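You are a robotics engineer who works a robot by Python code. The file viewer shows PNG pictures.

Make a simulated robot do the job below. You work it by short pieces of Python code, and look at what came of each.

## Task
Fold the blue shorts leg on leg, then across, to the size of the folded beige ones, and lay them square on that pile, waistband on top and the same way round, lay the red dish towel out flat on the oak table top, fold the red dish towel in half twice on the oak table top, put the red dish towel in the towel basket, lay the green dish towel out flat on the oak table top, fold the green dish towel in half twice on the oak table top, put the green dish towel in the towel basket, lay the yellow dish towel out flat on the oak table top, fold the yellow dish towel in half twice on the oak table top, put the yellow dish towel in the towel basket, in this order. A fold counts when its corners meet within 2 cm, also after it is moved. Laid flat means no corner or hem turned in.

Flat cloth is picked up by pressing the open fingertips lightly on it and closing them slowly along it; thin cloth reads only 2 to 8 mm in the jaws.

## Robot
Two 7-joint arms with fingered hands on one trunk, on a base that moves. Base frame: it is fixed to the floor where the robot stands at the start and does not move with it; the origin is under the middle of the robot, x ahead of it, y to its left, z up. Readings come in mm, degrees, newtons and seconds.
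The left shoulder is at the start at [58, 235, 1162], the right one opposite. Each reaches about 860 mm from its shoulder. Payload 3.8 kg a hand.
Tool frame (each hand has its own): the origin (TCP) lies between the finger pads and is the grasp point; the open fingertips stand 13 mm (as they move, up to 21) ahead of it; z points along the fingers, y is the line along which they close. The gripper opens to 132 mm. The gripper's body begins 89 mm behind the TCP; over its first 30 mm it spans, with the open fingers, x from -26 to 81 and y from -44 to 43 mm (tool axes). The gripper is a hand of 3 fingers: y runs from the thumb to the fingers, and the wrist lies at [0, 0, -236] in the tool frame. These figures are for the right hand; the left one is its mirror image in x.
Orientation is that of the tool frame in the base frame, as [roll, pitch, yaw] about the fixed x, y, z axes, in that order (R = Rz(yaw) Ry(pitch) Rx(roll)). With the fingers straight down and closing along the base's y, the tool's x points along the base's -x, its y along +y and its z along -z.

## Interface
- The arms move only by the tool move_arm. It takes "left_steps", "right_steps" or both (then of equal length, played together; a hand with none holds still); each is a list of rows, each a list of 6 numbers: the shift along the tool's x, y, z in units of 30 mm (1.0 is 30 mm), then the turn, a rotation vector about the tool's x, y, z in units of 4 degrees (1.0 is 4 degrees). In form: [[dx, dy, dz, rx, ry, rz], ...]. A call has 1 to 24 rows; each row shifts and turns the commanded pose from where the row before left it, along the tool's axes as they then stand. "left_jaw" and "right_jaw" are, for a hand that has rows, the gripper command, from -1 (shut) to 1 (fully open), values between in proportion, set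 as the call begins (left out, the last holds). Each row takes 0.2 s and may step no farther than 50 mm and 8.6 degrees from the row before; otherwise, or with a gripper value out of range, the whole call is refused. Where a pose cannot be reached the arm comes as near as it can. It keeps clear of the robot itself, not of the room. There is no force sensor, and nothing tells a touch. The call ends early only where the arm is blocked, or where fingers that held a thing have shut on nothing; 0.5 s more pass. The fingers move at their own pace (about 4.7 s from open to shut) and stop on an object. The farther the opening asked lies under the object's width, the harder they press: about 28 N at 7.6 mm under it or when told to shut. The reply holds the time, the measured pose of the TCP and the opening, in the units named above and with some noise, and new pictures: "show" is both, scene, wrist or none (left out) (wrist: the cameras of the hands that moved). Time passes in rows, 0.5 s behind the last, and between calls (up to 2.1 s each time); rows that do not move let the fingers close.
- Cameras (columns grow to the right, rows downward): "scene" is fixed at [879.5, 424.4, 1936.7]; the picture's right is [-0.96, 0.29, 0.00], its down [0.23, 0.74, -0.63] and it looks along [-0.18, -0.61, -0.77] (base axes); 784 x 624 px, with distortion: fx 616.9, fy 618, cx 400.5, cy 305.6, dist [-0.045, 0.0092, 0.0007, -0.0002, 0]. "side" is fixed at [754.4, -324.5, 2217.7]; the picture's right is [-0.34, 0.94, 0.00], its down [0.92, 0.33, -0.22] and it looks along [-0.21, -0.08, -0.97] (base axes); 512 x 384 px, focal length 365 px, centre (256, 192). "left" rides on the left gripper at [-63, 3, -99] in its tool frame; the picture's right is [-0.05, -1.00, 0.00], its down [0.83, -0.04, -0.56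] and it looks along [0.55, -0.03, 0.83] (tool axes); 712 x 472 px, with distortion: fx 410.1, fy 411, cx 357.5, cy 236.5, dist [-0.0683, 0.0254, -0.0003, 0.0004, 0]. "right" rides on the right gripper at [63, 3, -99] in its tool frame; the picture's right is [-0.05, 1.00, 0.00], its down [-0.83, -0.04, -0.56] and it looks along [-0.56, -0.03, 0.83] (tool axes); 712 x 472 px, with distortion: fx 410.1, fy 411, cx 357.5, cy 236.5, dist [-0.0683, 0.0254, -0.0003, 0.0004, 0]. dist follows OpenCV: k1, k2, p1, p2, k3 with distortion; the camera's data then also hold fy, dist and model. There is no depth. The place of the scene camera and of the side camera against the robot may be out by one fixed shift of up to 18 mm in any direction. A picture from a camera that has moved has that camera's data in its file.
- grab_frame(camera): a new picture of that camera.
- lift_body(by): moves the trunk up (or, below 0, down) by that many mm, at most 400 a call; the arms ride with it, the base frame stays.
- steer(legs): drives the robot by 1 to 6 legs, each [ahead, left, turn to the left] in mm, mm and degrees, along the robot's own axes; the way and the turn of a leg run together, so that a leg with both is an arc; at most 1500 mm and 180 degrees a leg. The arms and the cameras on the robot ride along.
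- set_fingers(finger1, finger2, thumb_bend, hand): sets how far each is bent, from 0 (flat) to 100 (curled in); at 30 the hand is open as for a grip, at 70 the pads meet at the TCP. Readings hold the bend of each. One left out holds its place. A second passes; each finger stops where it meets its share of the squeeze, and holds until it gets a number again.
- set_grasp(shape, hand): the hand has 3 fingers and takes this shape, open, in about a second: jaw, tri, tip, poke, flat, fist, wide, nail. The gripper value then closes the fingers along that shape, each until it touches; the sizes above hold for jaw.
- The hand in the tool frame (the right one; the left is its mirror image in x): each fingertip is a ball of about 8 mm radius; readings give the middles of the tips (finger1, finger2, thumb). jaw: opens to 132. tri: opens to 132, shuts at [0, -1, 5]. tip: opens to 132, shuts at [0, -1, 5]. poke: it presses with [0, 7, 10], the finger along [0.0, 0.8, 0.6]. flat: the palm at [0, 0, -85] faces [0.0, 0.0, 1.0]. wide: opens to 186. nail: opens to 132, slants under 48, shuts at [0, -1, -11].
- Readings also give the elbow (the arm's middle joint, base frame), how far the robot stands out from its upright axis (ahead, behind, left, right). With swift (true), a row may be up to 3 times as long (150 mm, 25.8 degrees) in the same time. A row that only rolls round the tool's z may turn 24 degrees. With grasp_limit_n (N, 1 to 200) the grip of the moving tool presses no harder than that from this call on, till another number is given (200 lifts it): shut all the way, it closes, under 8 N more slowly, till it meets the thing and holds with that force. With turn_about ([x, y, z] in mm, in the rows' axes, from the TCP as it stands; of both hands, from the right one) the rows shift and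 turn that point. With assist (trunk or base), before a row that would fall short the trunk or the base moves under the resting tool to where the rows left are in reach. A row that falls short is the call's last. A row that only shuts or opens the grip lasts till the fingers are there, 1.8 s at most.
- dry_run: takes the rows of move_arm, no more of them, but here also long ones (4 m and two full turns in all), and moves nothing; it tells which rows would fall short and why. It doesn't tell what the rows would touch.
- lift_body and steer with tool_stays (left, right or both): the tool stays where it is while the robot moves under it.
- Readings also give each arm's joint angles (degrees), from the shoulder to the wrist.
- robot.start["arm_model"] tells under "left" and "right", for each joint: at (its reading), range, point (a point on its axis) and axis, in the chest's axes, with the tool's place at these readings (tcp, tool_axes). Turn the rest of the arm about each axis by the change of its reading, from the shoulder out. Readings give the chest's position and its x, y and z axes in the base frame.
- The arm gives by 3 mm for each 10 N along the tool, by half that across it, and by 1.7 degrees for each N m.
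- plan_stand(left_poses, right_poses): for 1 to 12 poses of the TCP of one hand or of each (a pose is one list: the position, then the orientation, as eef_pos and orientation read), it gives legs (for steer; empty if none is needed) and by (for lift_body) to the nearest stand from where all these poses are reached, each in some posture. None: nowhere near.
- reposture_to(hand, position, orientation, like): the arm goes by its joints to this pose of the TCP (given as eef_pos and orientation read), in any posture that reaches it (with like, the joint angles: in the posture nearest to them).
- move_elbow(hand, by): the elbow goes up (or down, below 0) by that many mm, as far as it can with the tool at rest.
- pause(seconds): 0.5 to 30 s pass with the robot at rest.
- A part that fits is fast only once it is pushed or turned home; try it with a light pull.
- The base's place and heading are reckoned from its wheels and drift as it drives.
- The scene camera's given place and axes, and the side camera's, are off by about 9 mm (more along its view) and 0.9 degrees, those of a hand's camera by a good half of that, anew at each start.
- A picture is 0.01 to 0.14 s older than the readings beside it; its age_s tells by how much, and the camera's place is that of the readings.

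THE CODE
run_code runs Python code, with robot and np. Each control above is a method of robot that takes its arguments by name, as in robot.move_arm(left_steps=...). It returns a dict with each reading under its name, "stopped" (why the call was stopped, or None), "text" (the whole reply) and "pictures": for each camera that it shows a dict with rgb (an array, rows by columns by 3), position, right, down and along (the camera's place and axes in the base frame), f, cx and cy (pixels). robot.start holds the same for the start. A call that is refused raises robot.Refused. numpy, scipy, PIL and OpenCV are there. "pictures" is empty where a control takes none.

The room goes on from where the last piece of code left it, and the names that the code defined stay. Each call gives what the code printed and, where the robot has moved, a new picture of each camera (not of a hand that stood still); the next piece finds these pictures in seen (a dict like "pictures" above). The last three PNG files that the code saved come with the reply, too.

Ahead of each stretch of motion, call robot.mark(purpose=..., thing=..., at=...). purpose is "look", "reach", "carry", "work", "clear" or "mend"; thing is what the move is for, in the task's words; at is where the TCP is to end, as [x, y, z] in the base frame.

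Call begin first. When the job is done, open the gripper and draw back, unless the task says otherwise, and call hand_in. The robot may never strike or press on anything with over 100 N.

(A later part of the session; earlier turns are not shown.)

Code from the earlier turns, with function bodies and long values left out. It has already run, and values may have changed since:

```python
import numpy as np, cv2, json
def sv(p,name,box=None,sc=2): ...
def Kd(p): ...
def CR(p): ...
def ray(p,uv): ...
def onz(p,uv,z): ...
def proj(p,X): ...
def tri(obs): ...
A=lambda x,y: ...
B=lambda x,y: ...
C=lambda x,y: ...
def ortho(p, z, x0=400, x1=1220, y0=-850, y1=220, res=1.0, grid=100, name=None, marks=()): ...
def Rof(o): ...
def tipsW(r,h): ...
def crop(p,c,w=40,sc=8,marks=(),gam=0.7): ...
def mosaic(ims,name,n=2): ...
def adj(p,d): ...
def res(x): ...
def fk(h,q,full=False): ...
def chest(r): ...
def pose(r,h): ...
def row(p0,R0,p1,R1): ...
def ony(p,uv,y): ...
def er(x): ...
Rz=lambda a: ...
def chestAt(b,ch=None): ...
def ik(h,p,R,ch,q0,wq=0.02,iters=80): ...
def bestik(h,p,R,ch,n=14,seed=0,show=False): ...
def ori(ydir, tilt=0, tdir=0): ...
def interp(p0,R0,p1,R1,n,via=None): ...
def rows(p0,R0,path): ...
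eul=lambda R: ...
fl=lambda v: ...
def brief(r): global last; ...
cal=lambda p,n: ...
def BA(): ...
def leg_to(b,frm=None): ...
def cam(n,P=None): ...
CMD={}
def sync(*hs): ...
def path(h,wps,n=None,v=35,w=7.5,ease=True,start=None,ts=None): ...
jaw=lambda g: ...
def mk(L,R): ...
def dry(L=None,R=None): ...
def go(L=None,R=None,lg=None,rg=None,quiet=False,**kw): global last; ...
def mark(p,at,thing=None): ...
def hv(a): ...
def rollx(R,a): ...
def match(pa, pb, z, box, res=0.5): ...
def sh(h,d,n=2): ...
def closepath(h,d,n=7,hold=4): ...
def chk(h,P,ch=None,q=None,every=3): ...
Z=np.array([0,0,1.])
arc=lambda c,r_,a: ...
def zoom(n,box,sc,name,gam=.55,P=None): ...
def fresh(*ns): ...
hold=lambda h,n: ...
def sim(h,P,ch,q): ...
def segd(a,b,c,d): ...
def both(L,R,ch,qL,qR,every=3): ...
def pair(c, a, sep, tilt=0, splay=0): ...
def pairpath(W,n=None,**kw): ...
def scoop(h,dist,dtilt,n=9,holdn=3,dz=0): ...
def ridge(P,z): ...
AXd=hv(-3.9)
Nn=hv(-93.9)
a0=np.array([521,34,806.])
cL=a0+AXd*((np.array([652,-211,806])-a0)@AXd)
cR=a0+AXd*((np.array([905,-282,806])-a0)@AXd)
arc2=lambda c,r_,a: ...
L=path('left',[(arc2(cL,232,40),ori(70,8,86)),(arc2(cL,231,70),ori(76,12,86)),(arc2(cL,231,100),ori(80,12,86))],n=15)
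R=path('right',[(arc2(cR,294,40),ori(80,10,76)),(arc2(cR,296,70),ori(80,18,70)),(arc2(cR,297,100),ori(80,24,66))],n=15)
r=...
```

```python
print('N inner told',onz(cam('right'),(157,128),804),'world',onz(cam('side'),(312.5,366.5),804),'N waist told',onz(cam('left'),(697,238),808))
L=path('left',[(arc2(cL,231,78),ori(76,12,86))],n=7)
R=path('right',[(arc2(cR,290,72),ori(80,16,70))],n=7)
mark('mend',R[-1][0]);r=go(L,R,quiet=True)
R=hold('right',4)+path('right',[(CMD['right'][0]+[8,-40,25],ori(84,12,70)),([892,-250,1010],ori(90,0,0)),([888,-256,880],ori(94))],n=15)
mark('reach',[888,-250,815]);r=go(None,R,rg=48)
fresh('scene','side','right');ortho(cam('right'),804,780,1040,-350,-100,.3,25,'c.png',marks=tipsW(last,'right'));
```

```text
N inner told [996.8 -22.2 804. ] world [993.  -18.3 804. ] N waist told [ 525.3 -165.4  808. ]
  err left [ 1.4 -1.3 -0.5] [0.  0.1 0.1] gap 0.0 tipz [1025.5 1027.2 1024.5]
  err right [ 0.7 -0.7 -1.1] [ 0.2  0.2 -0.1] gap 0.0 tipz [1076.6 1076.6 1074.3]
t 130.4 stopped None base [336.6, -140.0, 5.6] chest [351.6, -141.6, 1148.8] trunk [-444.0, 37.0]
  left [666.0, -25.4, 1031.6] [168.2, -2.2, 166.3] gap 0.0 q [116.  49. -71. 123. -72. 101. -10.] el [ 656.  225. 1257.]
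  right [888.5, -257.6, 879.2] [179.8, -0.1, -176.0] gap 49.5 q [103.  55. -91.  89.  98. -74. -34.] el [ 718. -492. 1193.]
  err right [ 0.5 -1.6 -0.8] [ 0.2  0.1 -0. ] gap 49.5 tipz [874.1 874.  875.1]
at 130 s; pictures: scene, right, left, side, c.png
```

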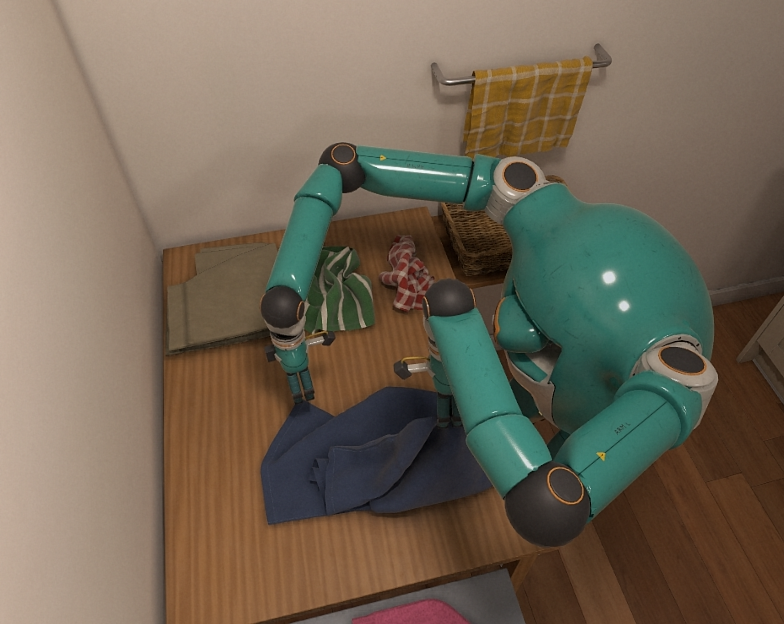

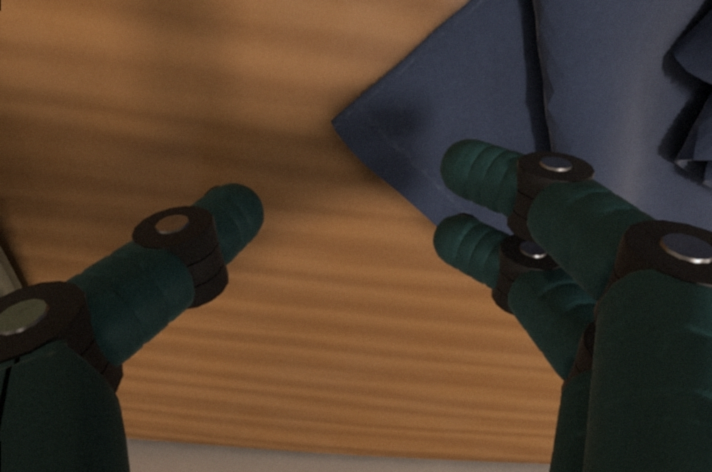

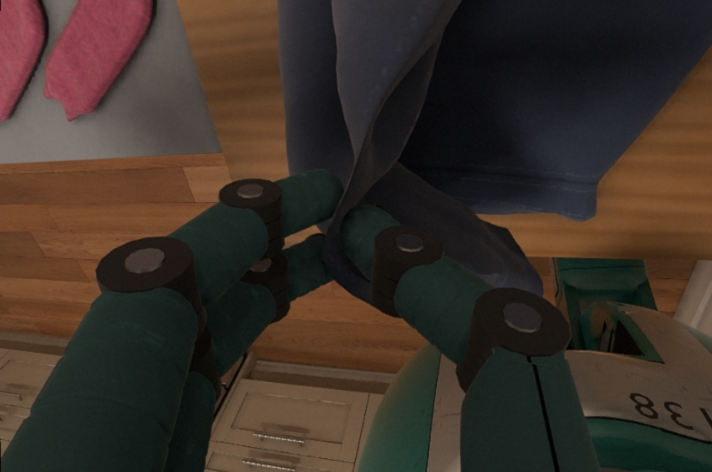

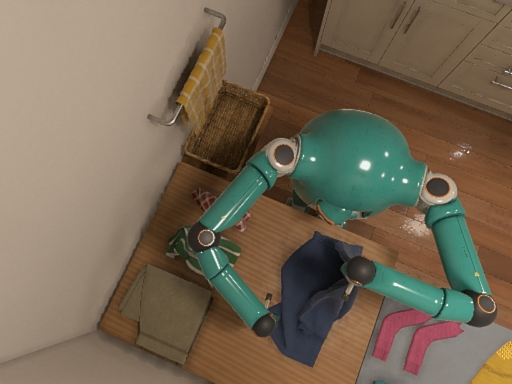

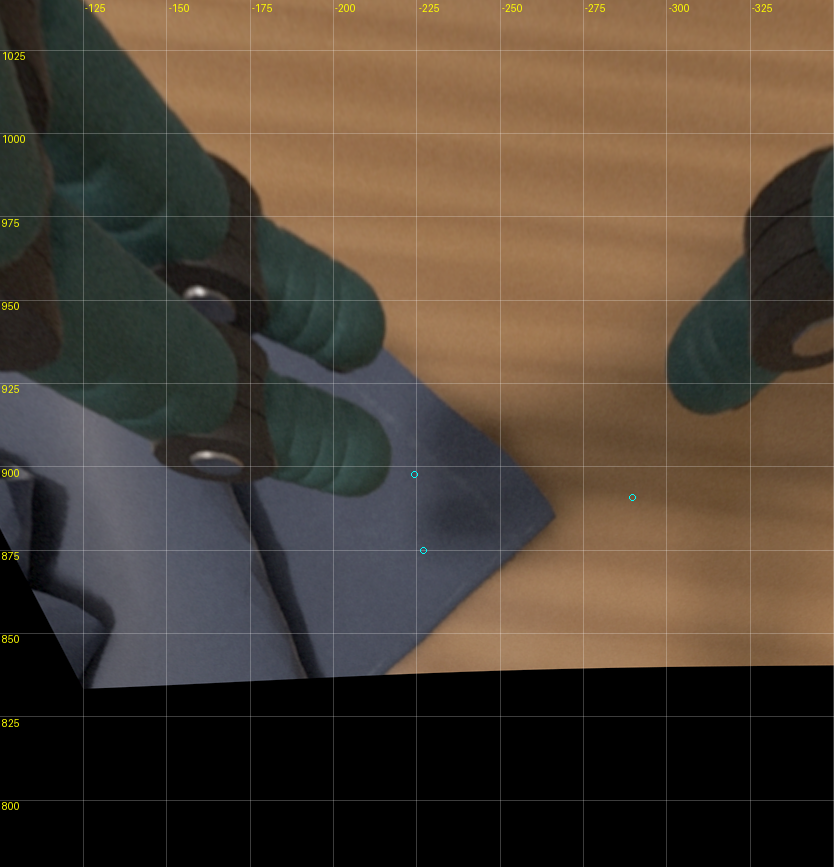

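```python
Rg=ori(92,3.5,92)
R=path('right',[([884,-243,835],Rg),([884,-243,811.5],Rg)],n=6);r=go(None,R,quiet=True)
mark('mend',[884,-223,812])
R=scoop('right',-21,-7,n=8,dz=.3);r=go(None,R,rg=0,quiet=True);print(r['right_fingertips'])
```

```text
err right [ 0.4 -1.   0.6] [-0.1  0.1  0.2] gap 49.5 tipz [808.8 808.7 806.2]
  err right [ 1.3 -1.2  2.1] [ 0.  -0.1 -0.1] gap 0.0 tipz [808.3 808.7 805.9]
[[12.3, 6.1, 6.8], [-11.3, 7.2, 6.6], [-0.2, -12.8, 5.8]]
at 135 s; pictures: scene, right, side
```

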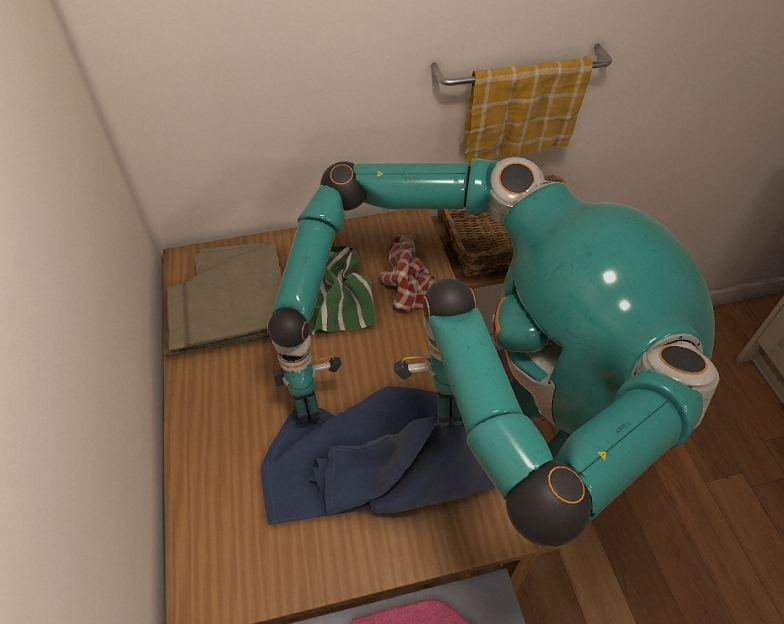

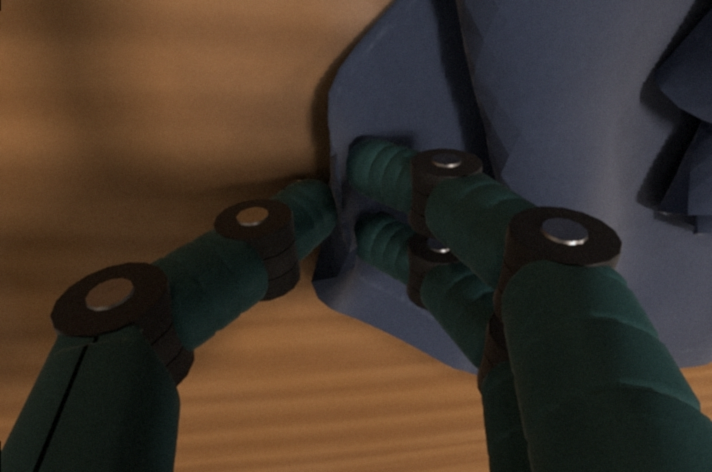

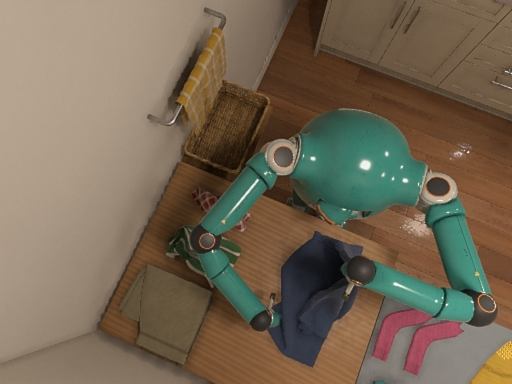

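```python
R=path('right',[([890,-238,836],ori(98,10,98)),([925,-268,842],ori(116,10,116)),([958,-272,840],ori(134,10,134))],n=10)
if dry(None,R): mark('mend',R[-1][0]);r=go(None,R,quiet=True)
fresh();zoom('scene',(240,340,520,540),4.5,'a.png',.4);ortho(cam('side'),808,480,1100,-350,120,.5,50,'b.png');
```

```text
every row is in reach
  err right [ 0.5 -0.7  0.1] [-0.1  0.2 -0. ] gap 0.0 tipz [836.  834.8 834.8]
at 137 s; pictures: scene, right, side, a.png, b.png
```

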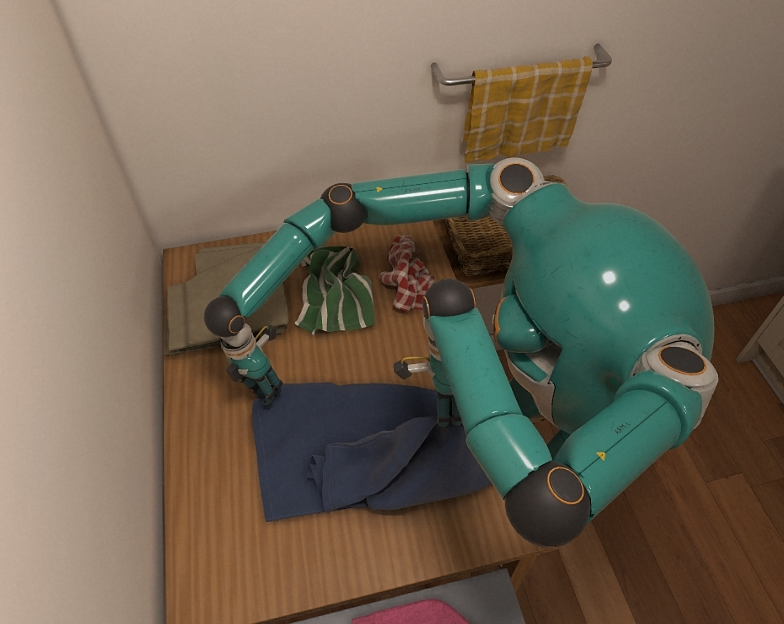

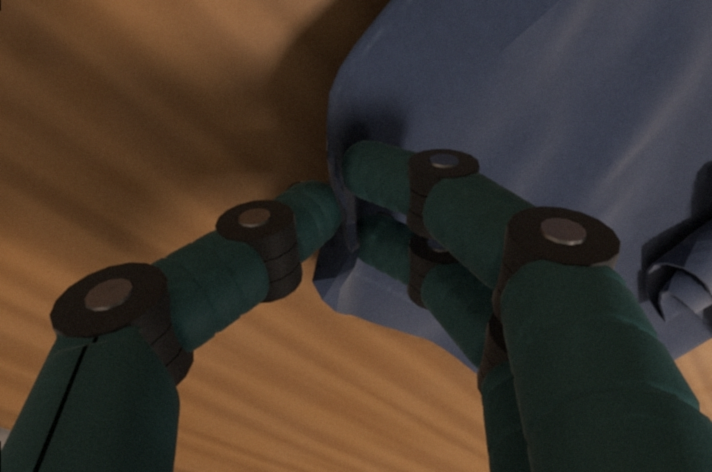

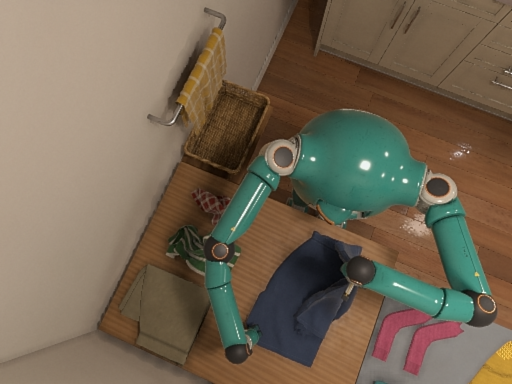

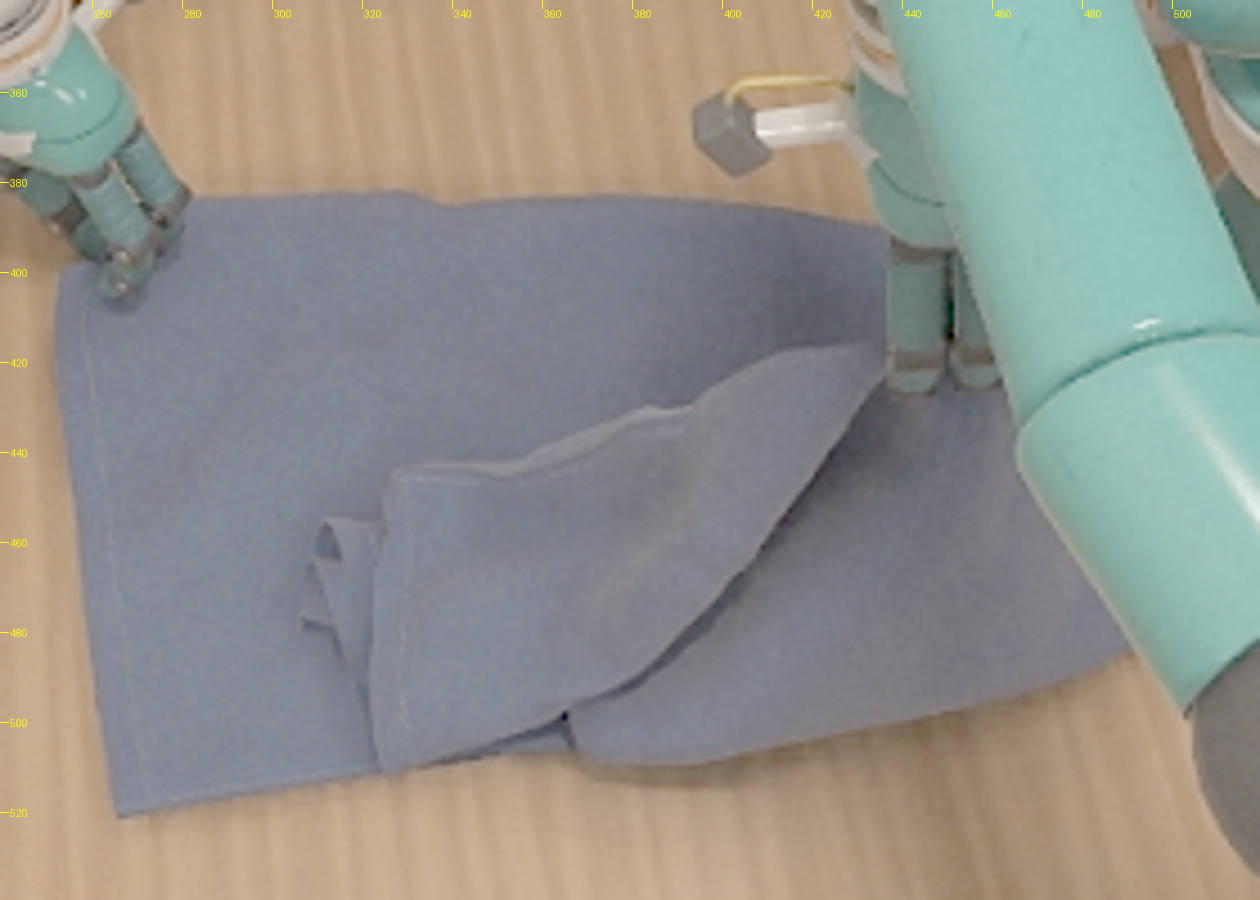

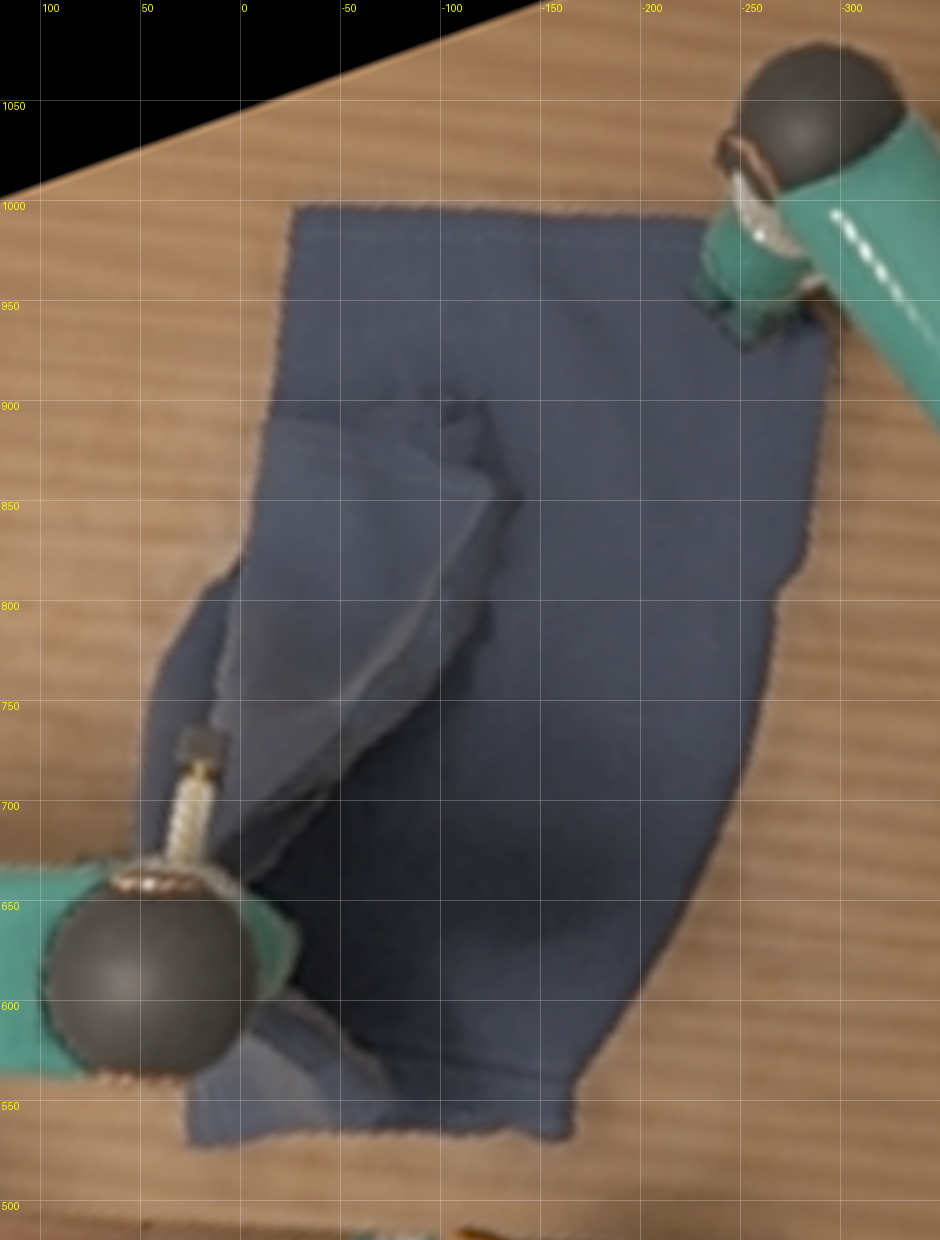

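```python
print(tri([(cam('scene'),(328,444.5)),(cam('side'),proj(cam('side'),[858,-127,808]))]))
print(tri([(cam('scene'),(385,431)),(cam('side'),proj(cam('side'),[757,-55,808]))]))
R=hold('right',3)+path('right',[([955,-268,880],ori(130,10,130)),([880,-175,925],ori(80,20,70))],n=11)
if dry(None,R): mark('clear',R[-1][0]);r=go(None,R,rg=48,quiet=True)
fresh();zoom('scene',(240,340,520,540),4.5,'a.png',.4);
```

```text
(array([ 855.1, -129.9,  830.7]), [1.3666096878896545, 1.3666096878900855])
(array([755.3, -77.4, 929. ]), [2.254498804753813, 2.2544988047538608])
every row is in reach
  err right [ 0.9 -1.2 -0.7] [-0.1 -0.2 -0. ] gap 48.0 tipz [928.8 930.5 909.4]
at 142 s; pictures: scene, right, side, a.png
```

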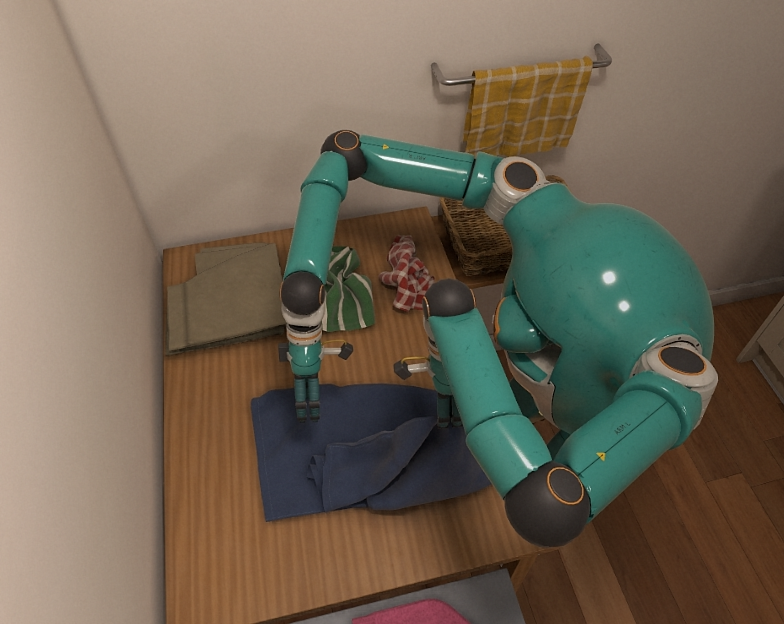

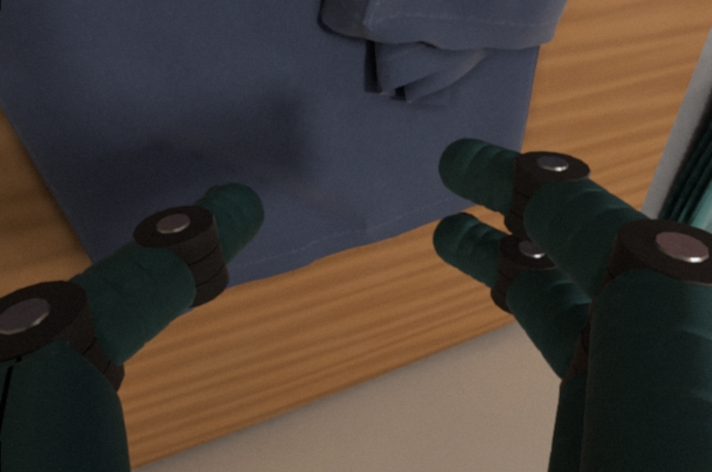

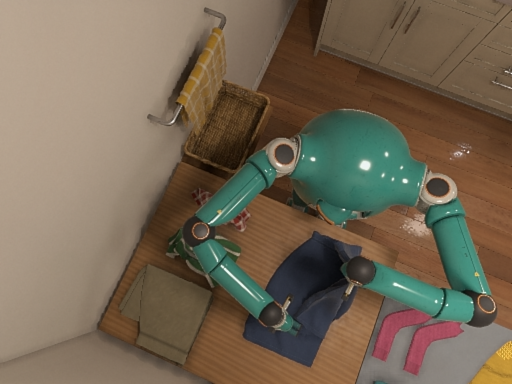

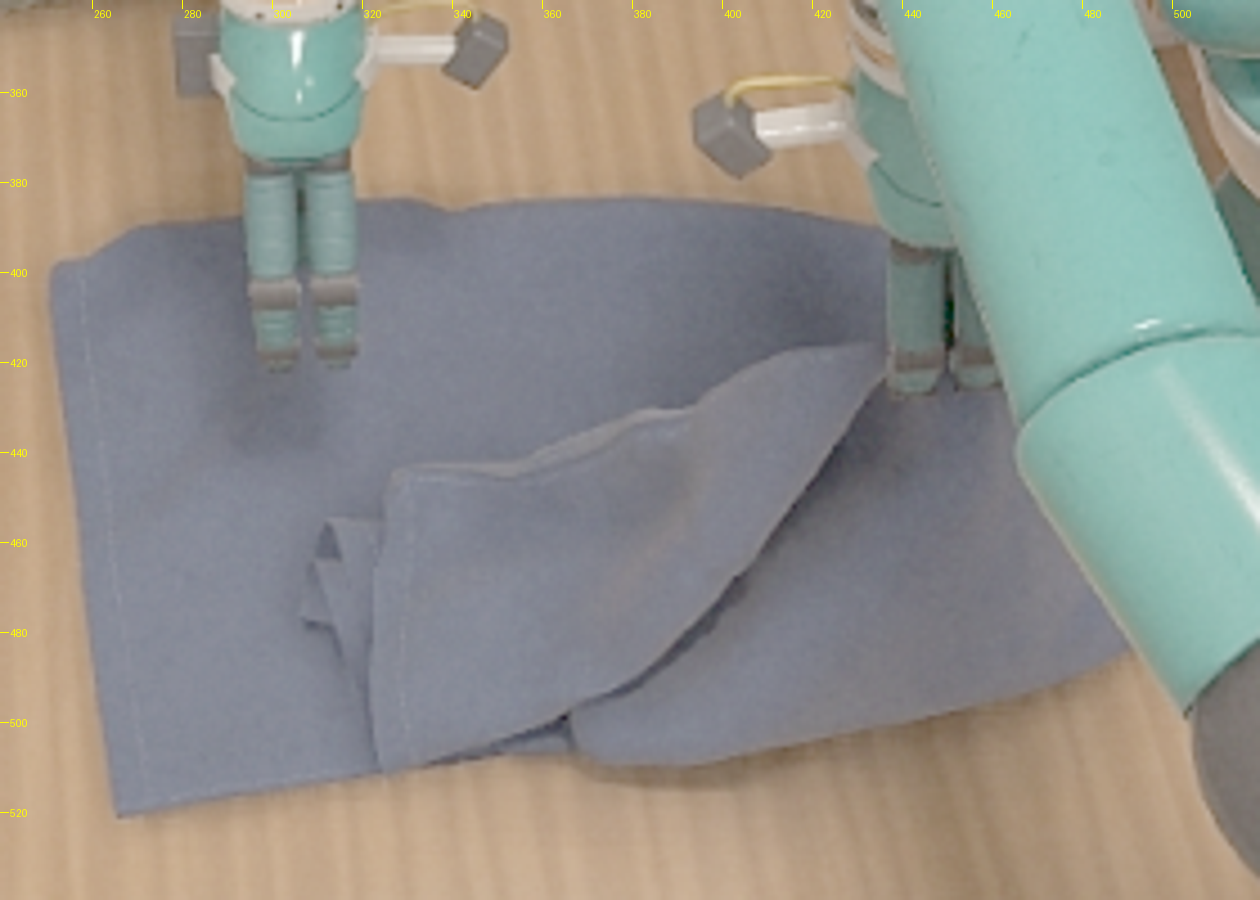

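```python
def frame(z,y):
    z=np.array(z,float);z/=np.linalg.norm(z);y=np.array(y,float);y-=z*(y@z);y/=np.linalg.norm(y);return np.c_[np.cross(y,z),y,z]
Rg=frame([.22,.78,-.58],[.55,.2,.8])
g=np.array([828,-115,858.])
R=path('right',[(g-50*Rg[:,2],Rg)],n=9)
chk('right',R)
if dry(None,R): mark('reach',g);r=go(None,R,rg=36)
fresh('scene','side','right');zoom('scene',(280,380,460,530),7,'a.png',.4);zoom('right',(100,0,712,472),2,'b.png',.4);
```

```text
right 2 0 [ 860. -168.  913.] [ 99.  64. -85. 105. 100. -46.  -6.] el [ 694. -541. 1187.]
   right 5 0 [ 837. -161.  899.] [ 90.  69. -85. 113.  96. -29.   5.] el [ 673. -574. 1163.]
   right 8 0 [ 817. -154.  887.] [ 83.  72. -85. 118.  83. -14.  23.] el [ 656. -593. 1140.]
every row is in reach
t 143.7 stopped None base [336.6, -140.0, 5.6] chest [351.7, -141.6, 1148.5] trunk [-444.0, 37.0]
  left [666.0, -25.4, 1031.5] [168.2, -2.2, 166.3] gap 0.0 q [116.  49. -71. 123. -72. 101. -10.] el [ 656.  225. 1257.]
  right [818.5, -155.1, 886.4] [129.3, -23.3, 146.2] gap 35.9 q [ 82.  72. -85. 118.  83. -14.  23.] el [ 656. -593. 1139.]
  err right [ 1.5 -1.  -0.7] [-0.  -0.1 -0. ] gap 35.9 tipz [906.5 896.7 864. ]
at 144 s; pictures: scene, right, side, a.png, b.png
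```

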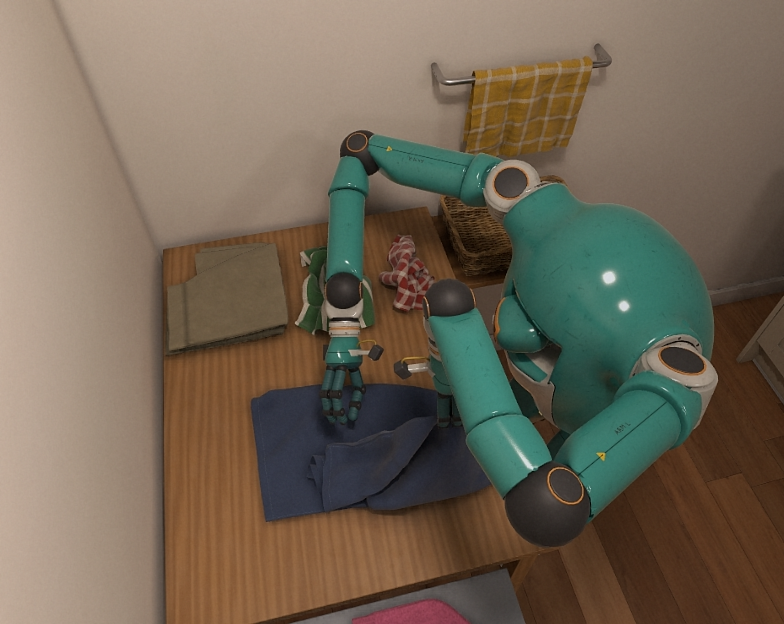

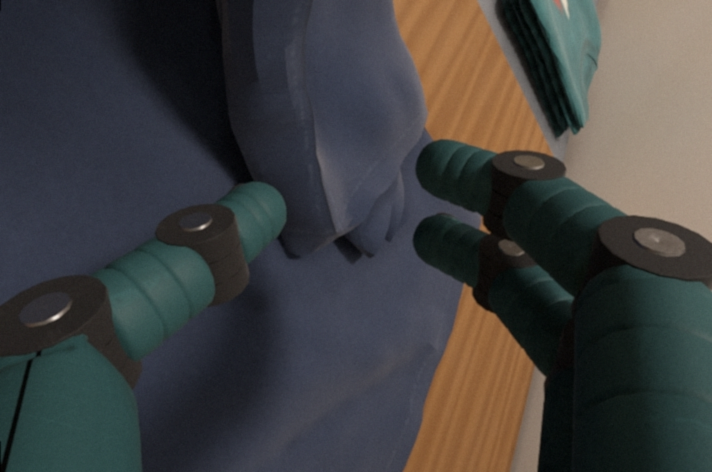

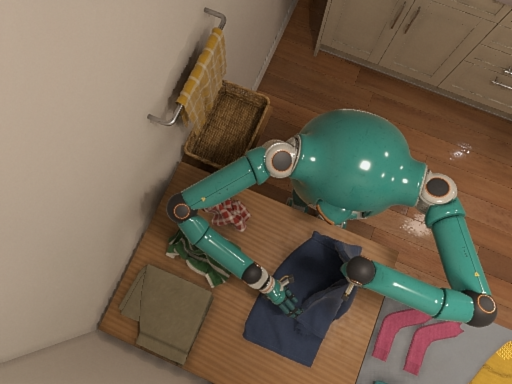

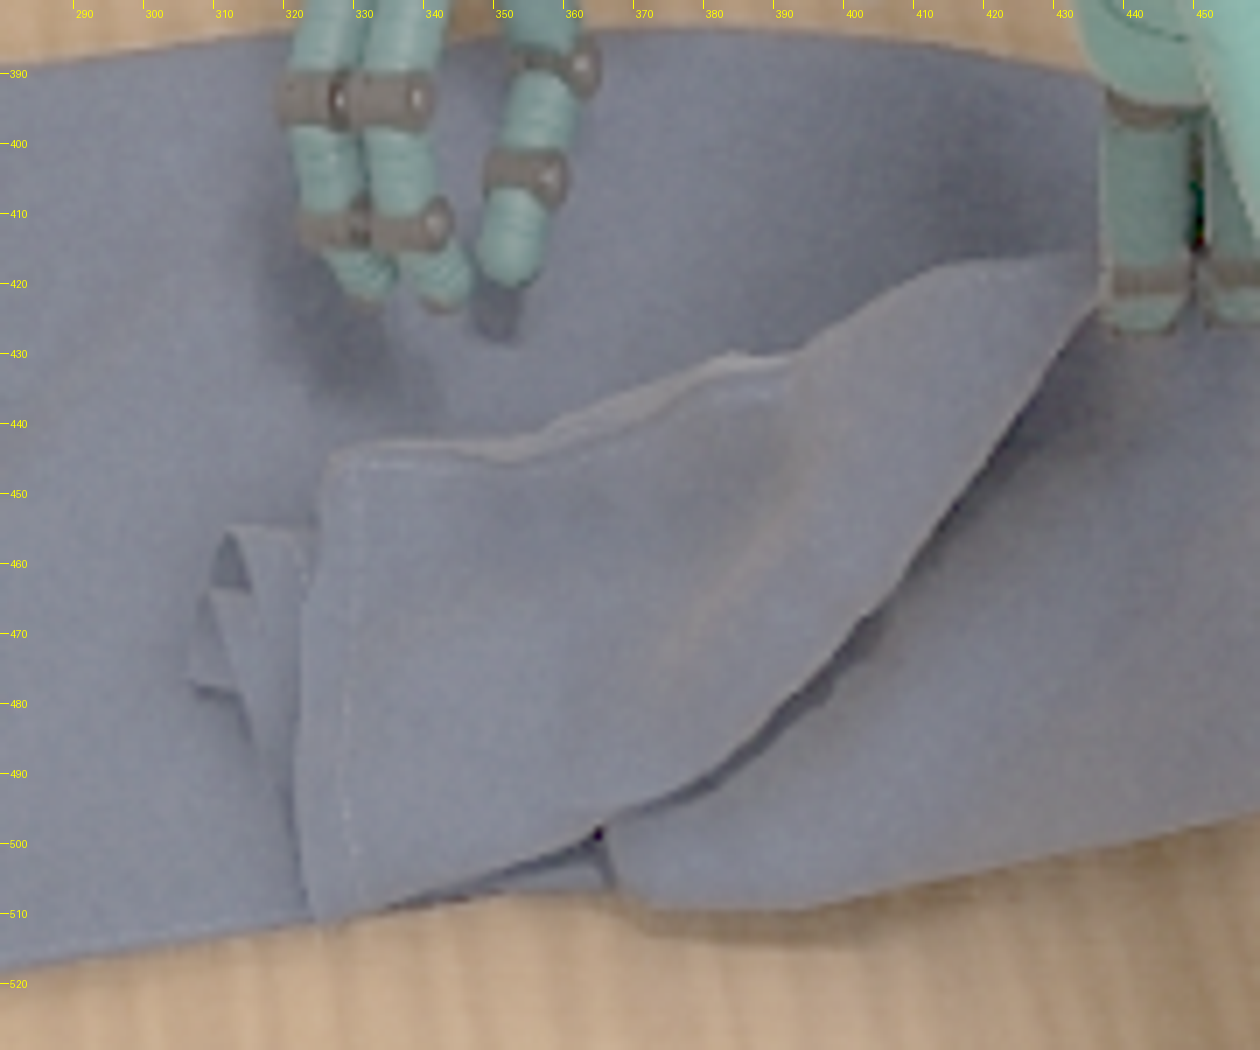

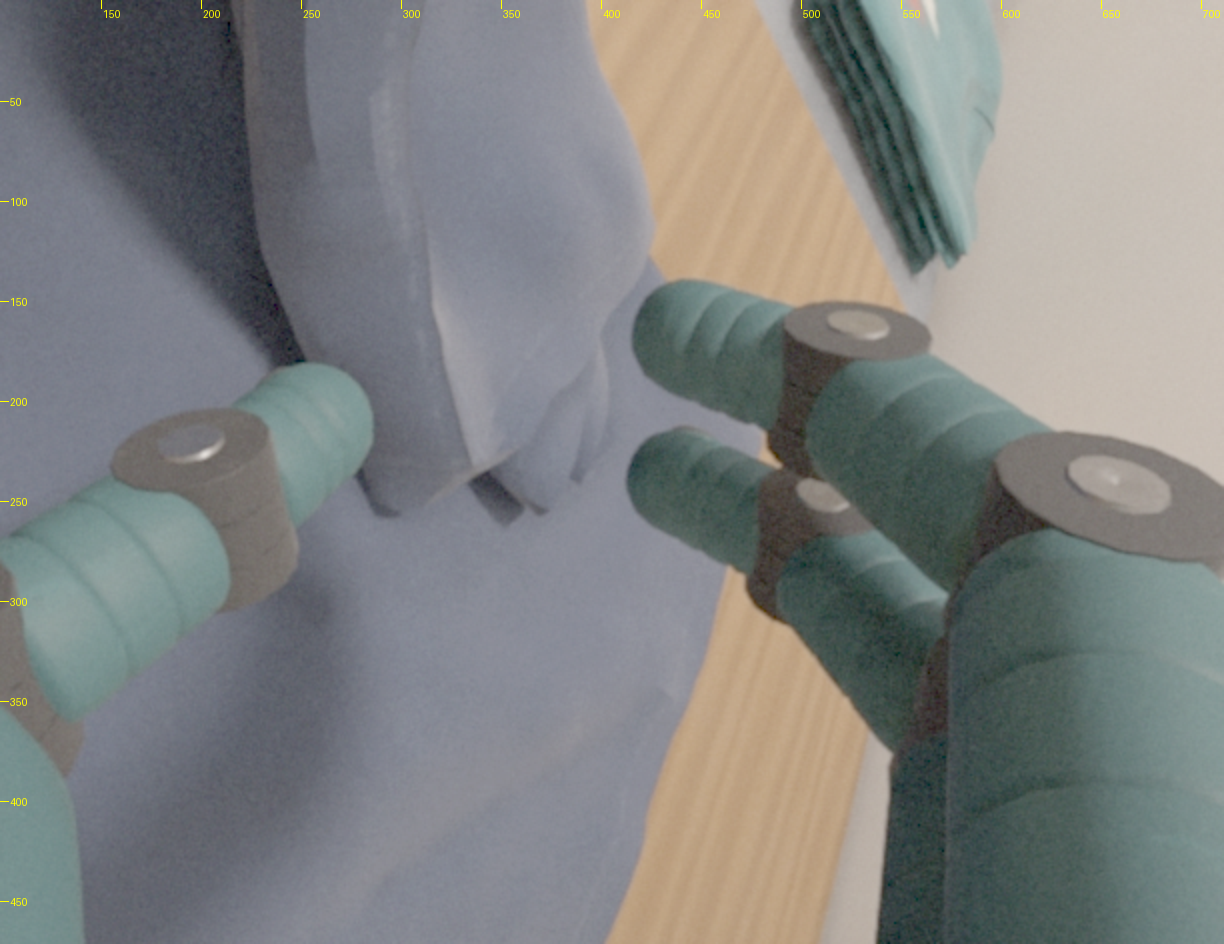

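```python
rc=cam('right');sc=cam('scene');sc2=dict(sc);sc2['position']=sc['position']+[3,-3,0]
print(tri([(rc,(336,229)),(sc2,(328,444))]))
for uv in[(325,180),(318,150),(312,110),(306,60)]:
    best=min((tri([(rc,uv),(sc2,(u,np.interp(u,[328,352,365,383],[444,444.5,440,432])))]) for u in np.arange(328,383,.5)),key=lambda o:o[1][0]);print(uv,best)
```

```text
(array([ 856.3, -133.6,  830.5]), [0.33271015503883394, 0.3327101550390506])
(325, 180) (array([ 834.9, -122.7,  839. ]), [0.18255087881830406, 0.1825508788183413])
(318, 150) (array([ 824. , -116.9,  843.4]), [0.07686281674719965, 0.07686281674722059])
(312, 110) (array([ 810.6, -110.2,  850.6]), [0.018920032900963894, 0.018920032901006568])
(306, 60) (array([ 795.4, -105.7,  862.2]), [0.1754961811312686, 0.17549618113089605])
at 144 s; pictures: none, as the robot has not moved
```

```python
g=np.array([812,-111,850.])+13*Rg[:,2]+[-1,1,.5]
R=path('right',[(g-25*Rg[:,2],Rg),(g,Rg)],n=5);r=go(None,R,quiet=True)
r=go(None,hold('right',7),rg=0,quiet=True);print(r['right_fingertips'])
mark('mend',[900,-60,1085])
R=path('right',[(g+[15,-5,60],frame([.2,.7,-.68],[.4,.5,.7])),([880,-75,1020],ori(84,25,78))],n=10)
if dry(None,R): r=go(None,R,quiet=True)
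```

```text
err right [ 1.3 -1.5 -0.8] [-0.2  0.1  0.2] gap 35.9 tipz [862.1 852.3 819.8]
  err right [ 1.2 -1.7 -0.5] [-0.2  0.   0.1] gap 0.0 tipz [844.2 834.5 842.4]
[[11.9, -0.6, 4.3], [-12.2, -0.7, 4.4], [0.3, 1.0, 1.5]]
every row is in reach
  err right [ 1.5 -1.7 -0.4] [ 0.  -0.2  0.2] gap 0.0 tipz [1016.2 1017.2 1018.9]
at 151 s; pictures: scene, right, side
```

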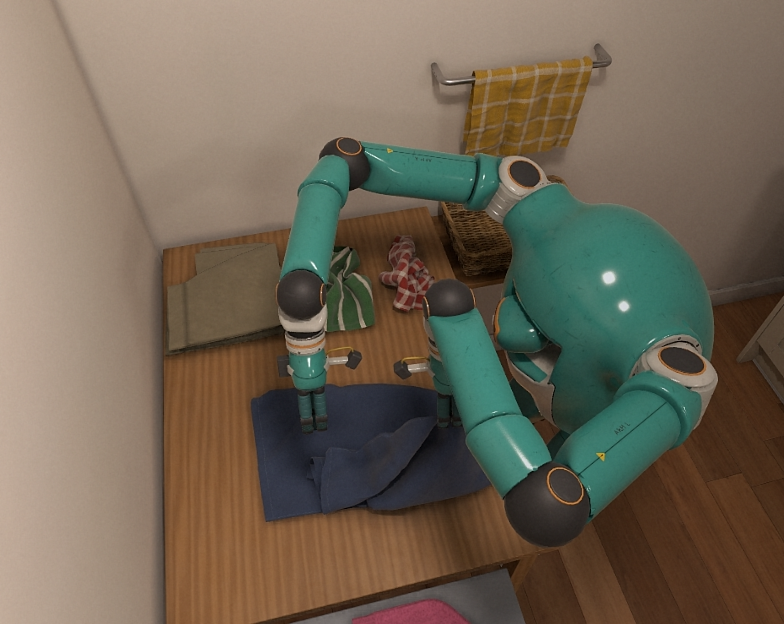

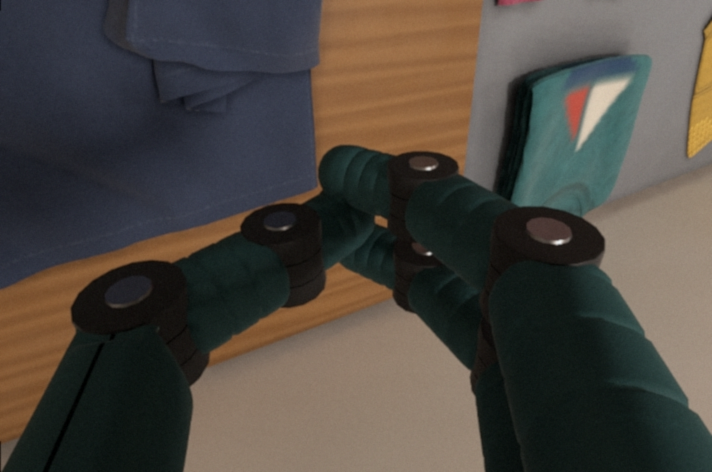

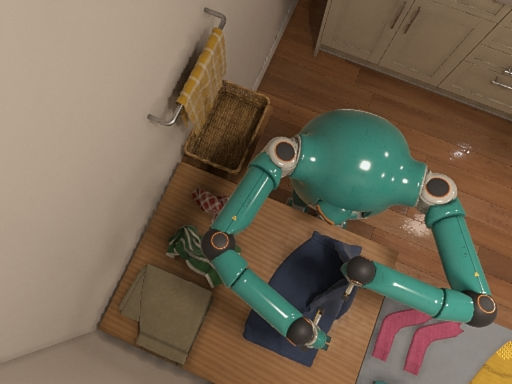

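```python
R=path('right',[([845,-135,930],frame([.2,.7,-.68],[.4,.5,.7])),(g-48*Rg[:,2]+[0,0,8],Rg)],n=11)
mark('mend',g);r=go(None,R,rg=52,quiet=True)
fresh('scene','side','right');zoom('scene',(280,380,460,530),7,'a.png',.4);zoom('right',(100,0,712,472),2,'b.png',.4);
```

```text
err right [ 1.2 -1.9 -0.2] [ 0.1 -0.3 -0.1] gap 52.3 tipz [905.3 894.2 850.9]
at 154 s; pictures: scene, right, side, a.png, b.png
```

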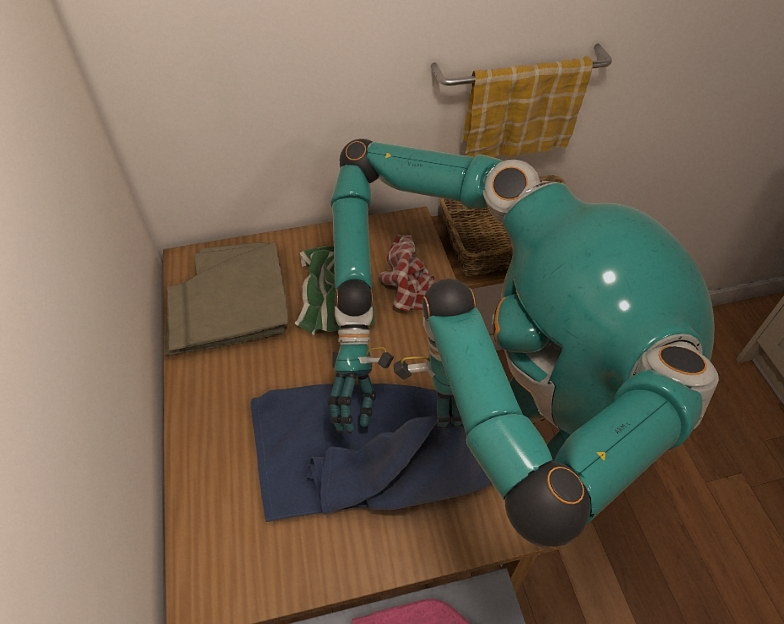

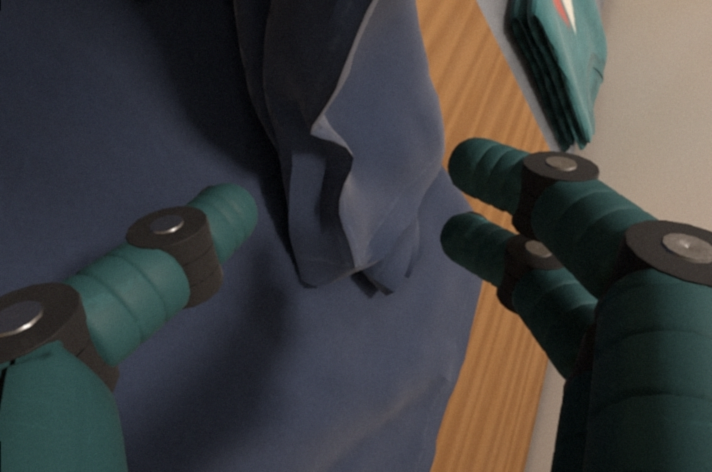

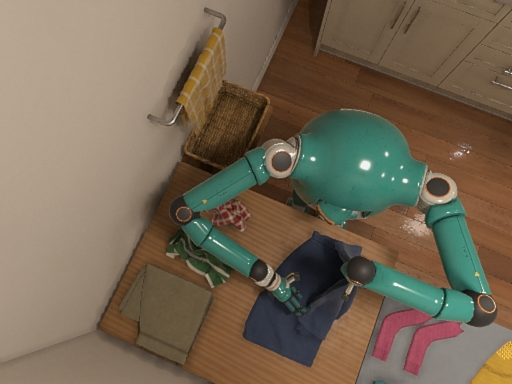

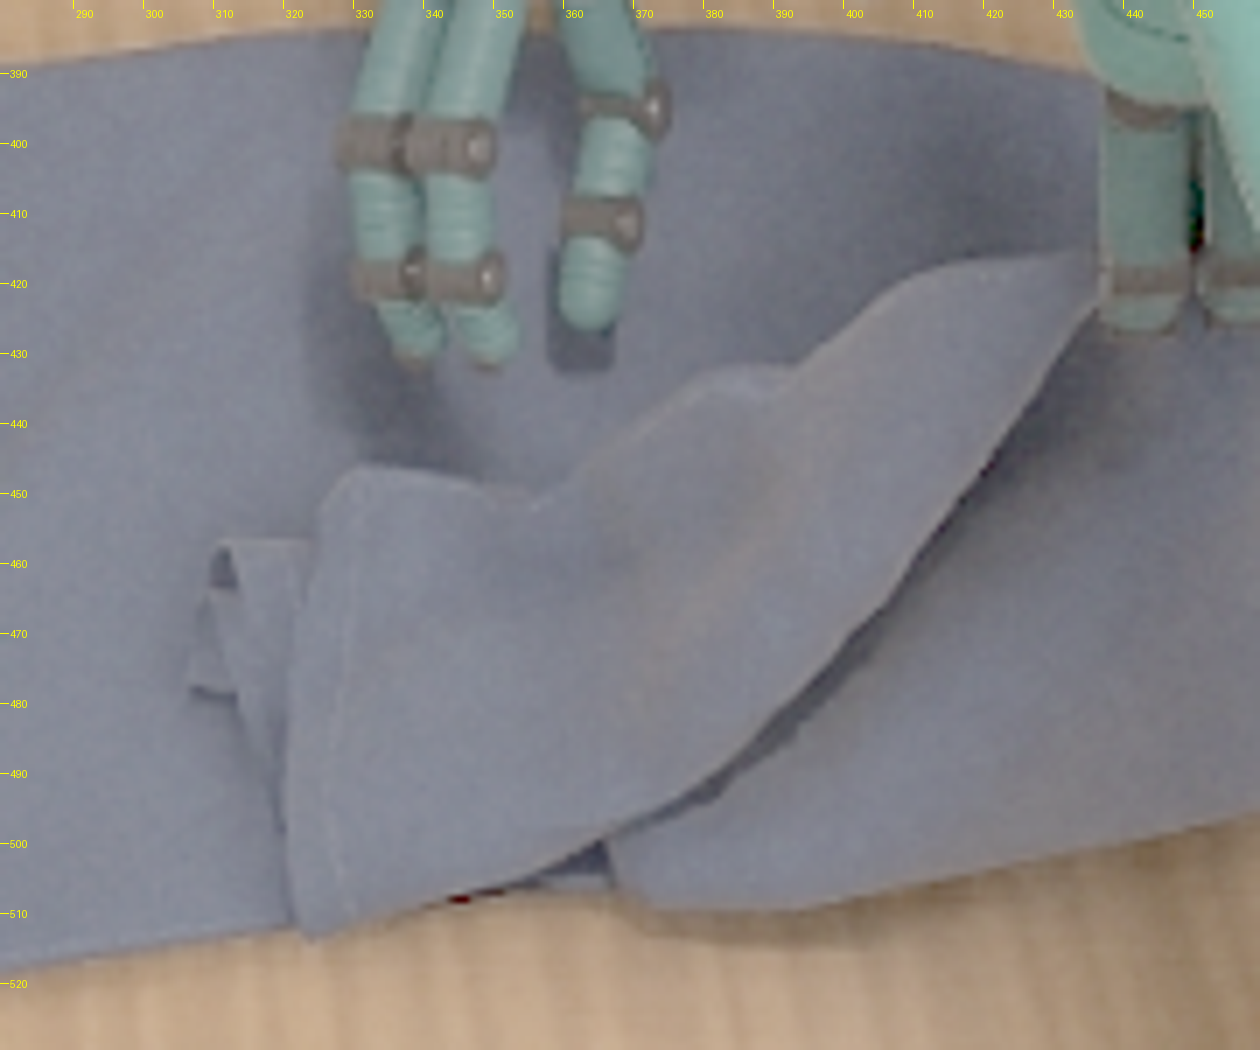

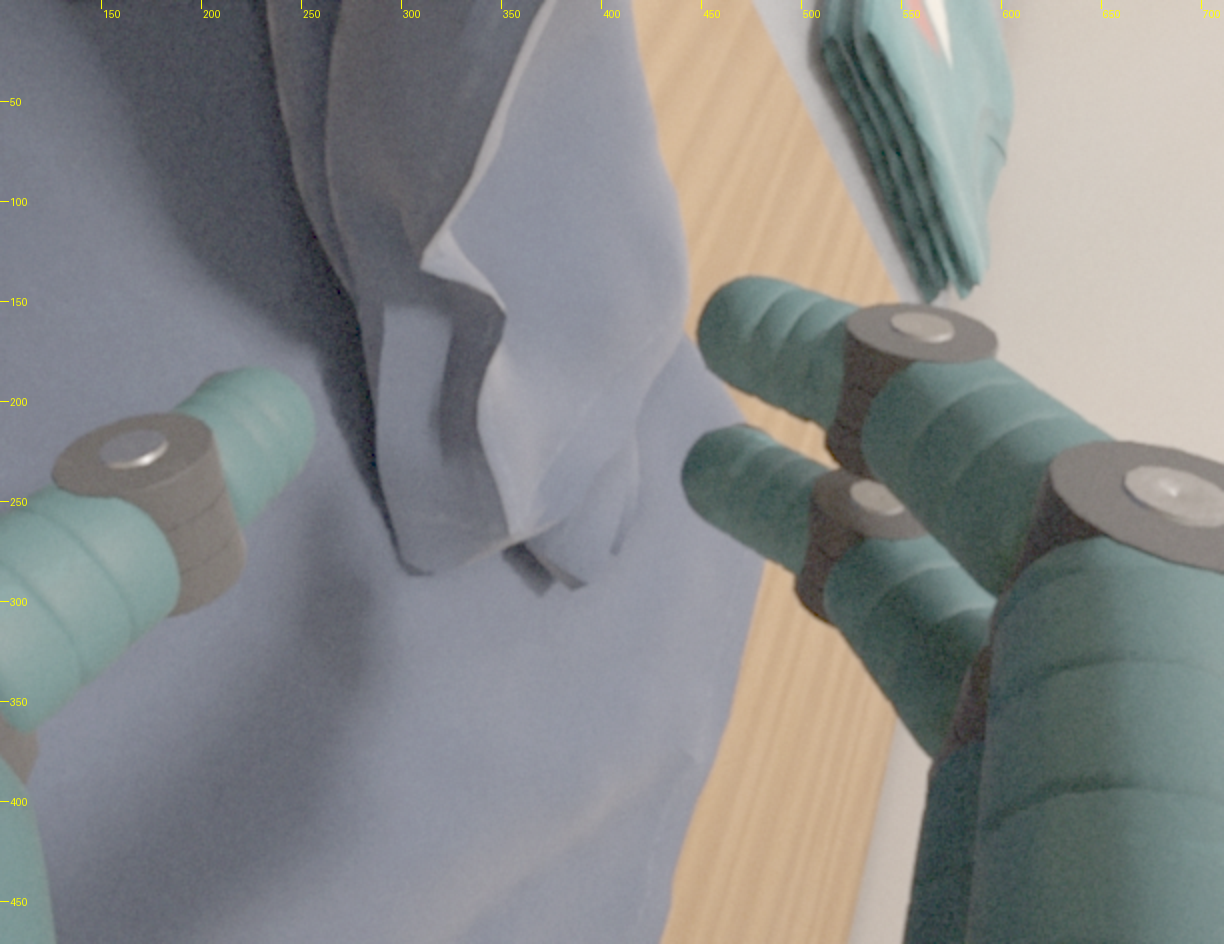

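```python
rc=cam('right');sc=cam('scene');sc2=dict(sc);sc2['position']=sc['position']+[3,-3,0]
for uv in[(355,266),(345,235),(338,205),(350,158),(311,132),(345,70)]:
    best=min((tri([(rc,uv),(sc2,(u,np.interp(u,[326,330,345,355,363,372,380],[450,446,447.5,451.5,446,438,432])))]) for u in np.arange(326,380,.25)),key=lambda o:o[1][0]);print(uv,best)
print(Rg.round(2).tolist(),CMD['right'][0])
```

```text
(355, 266) (array([ 857.1, -128. ,  827.2]), [0.03374703475789604, 0.0337470347578841])
(345, 235) (array([ 840.3, -121.6,  833.5]), [0.04125579870909703, 0.041255798709115665])
(338, 205) (array([ 828.4, -114.7,  837.3]), [0.016012738567070094, 0.01601273856706383])
(350, 158) (array([ 817.9, -101.1,  847.6]), [0.021747443194498377, 0.021747443194469012])
(311, 132) (array([ 800.3, -101.8,  843.9]), [0.012337294164197323, 0.012337294164110175])
(345, 70) (array([787.6, -95.5, 871.5]), [0.07029290233264471, 0.07029290233250061])
[[-0.76, 0.61, 0.22], [0.51, 0.36, 0.78], [0.4, 0.71, -0.58]] [ 803.3 -137.4  878.9]
at 154 s; pictures: none, as the robot has not moved
```

```python
g=np.array([792,-97,866.])+28*Rg[:,2]-6*Rg[:,1]+[-1,1.5,.5];print(g)
R=path('right',[(g-40*Rg[:,2],Rg),(g,Rg)],n=6);r=go(None,R,rg=60,quiet=True)
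r=go(None,hold('right',12),rg=0,quiet=True);print(r['right_fingertips'])
```

```text
[793.5 -75.7 845.9]
  err right [ 0.3 -0.6 -0.7] [-0.1 -0.2  0.1] gap 59.7 tipz [874.1 864.2 815.2]
  err right [ 0.2 -1.  -0.3] [-0.1 -0.2  0.1] gap 0.0 tipz [850.4 842.  833.5]
[[12.3, 5.4, 6.7], [-11.5, 6.1, 5.9], [0.1, -13.0, 5.0]]
at 161 s; pictures: scene, right, side
```

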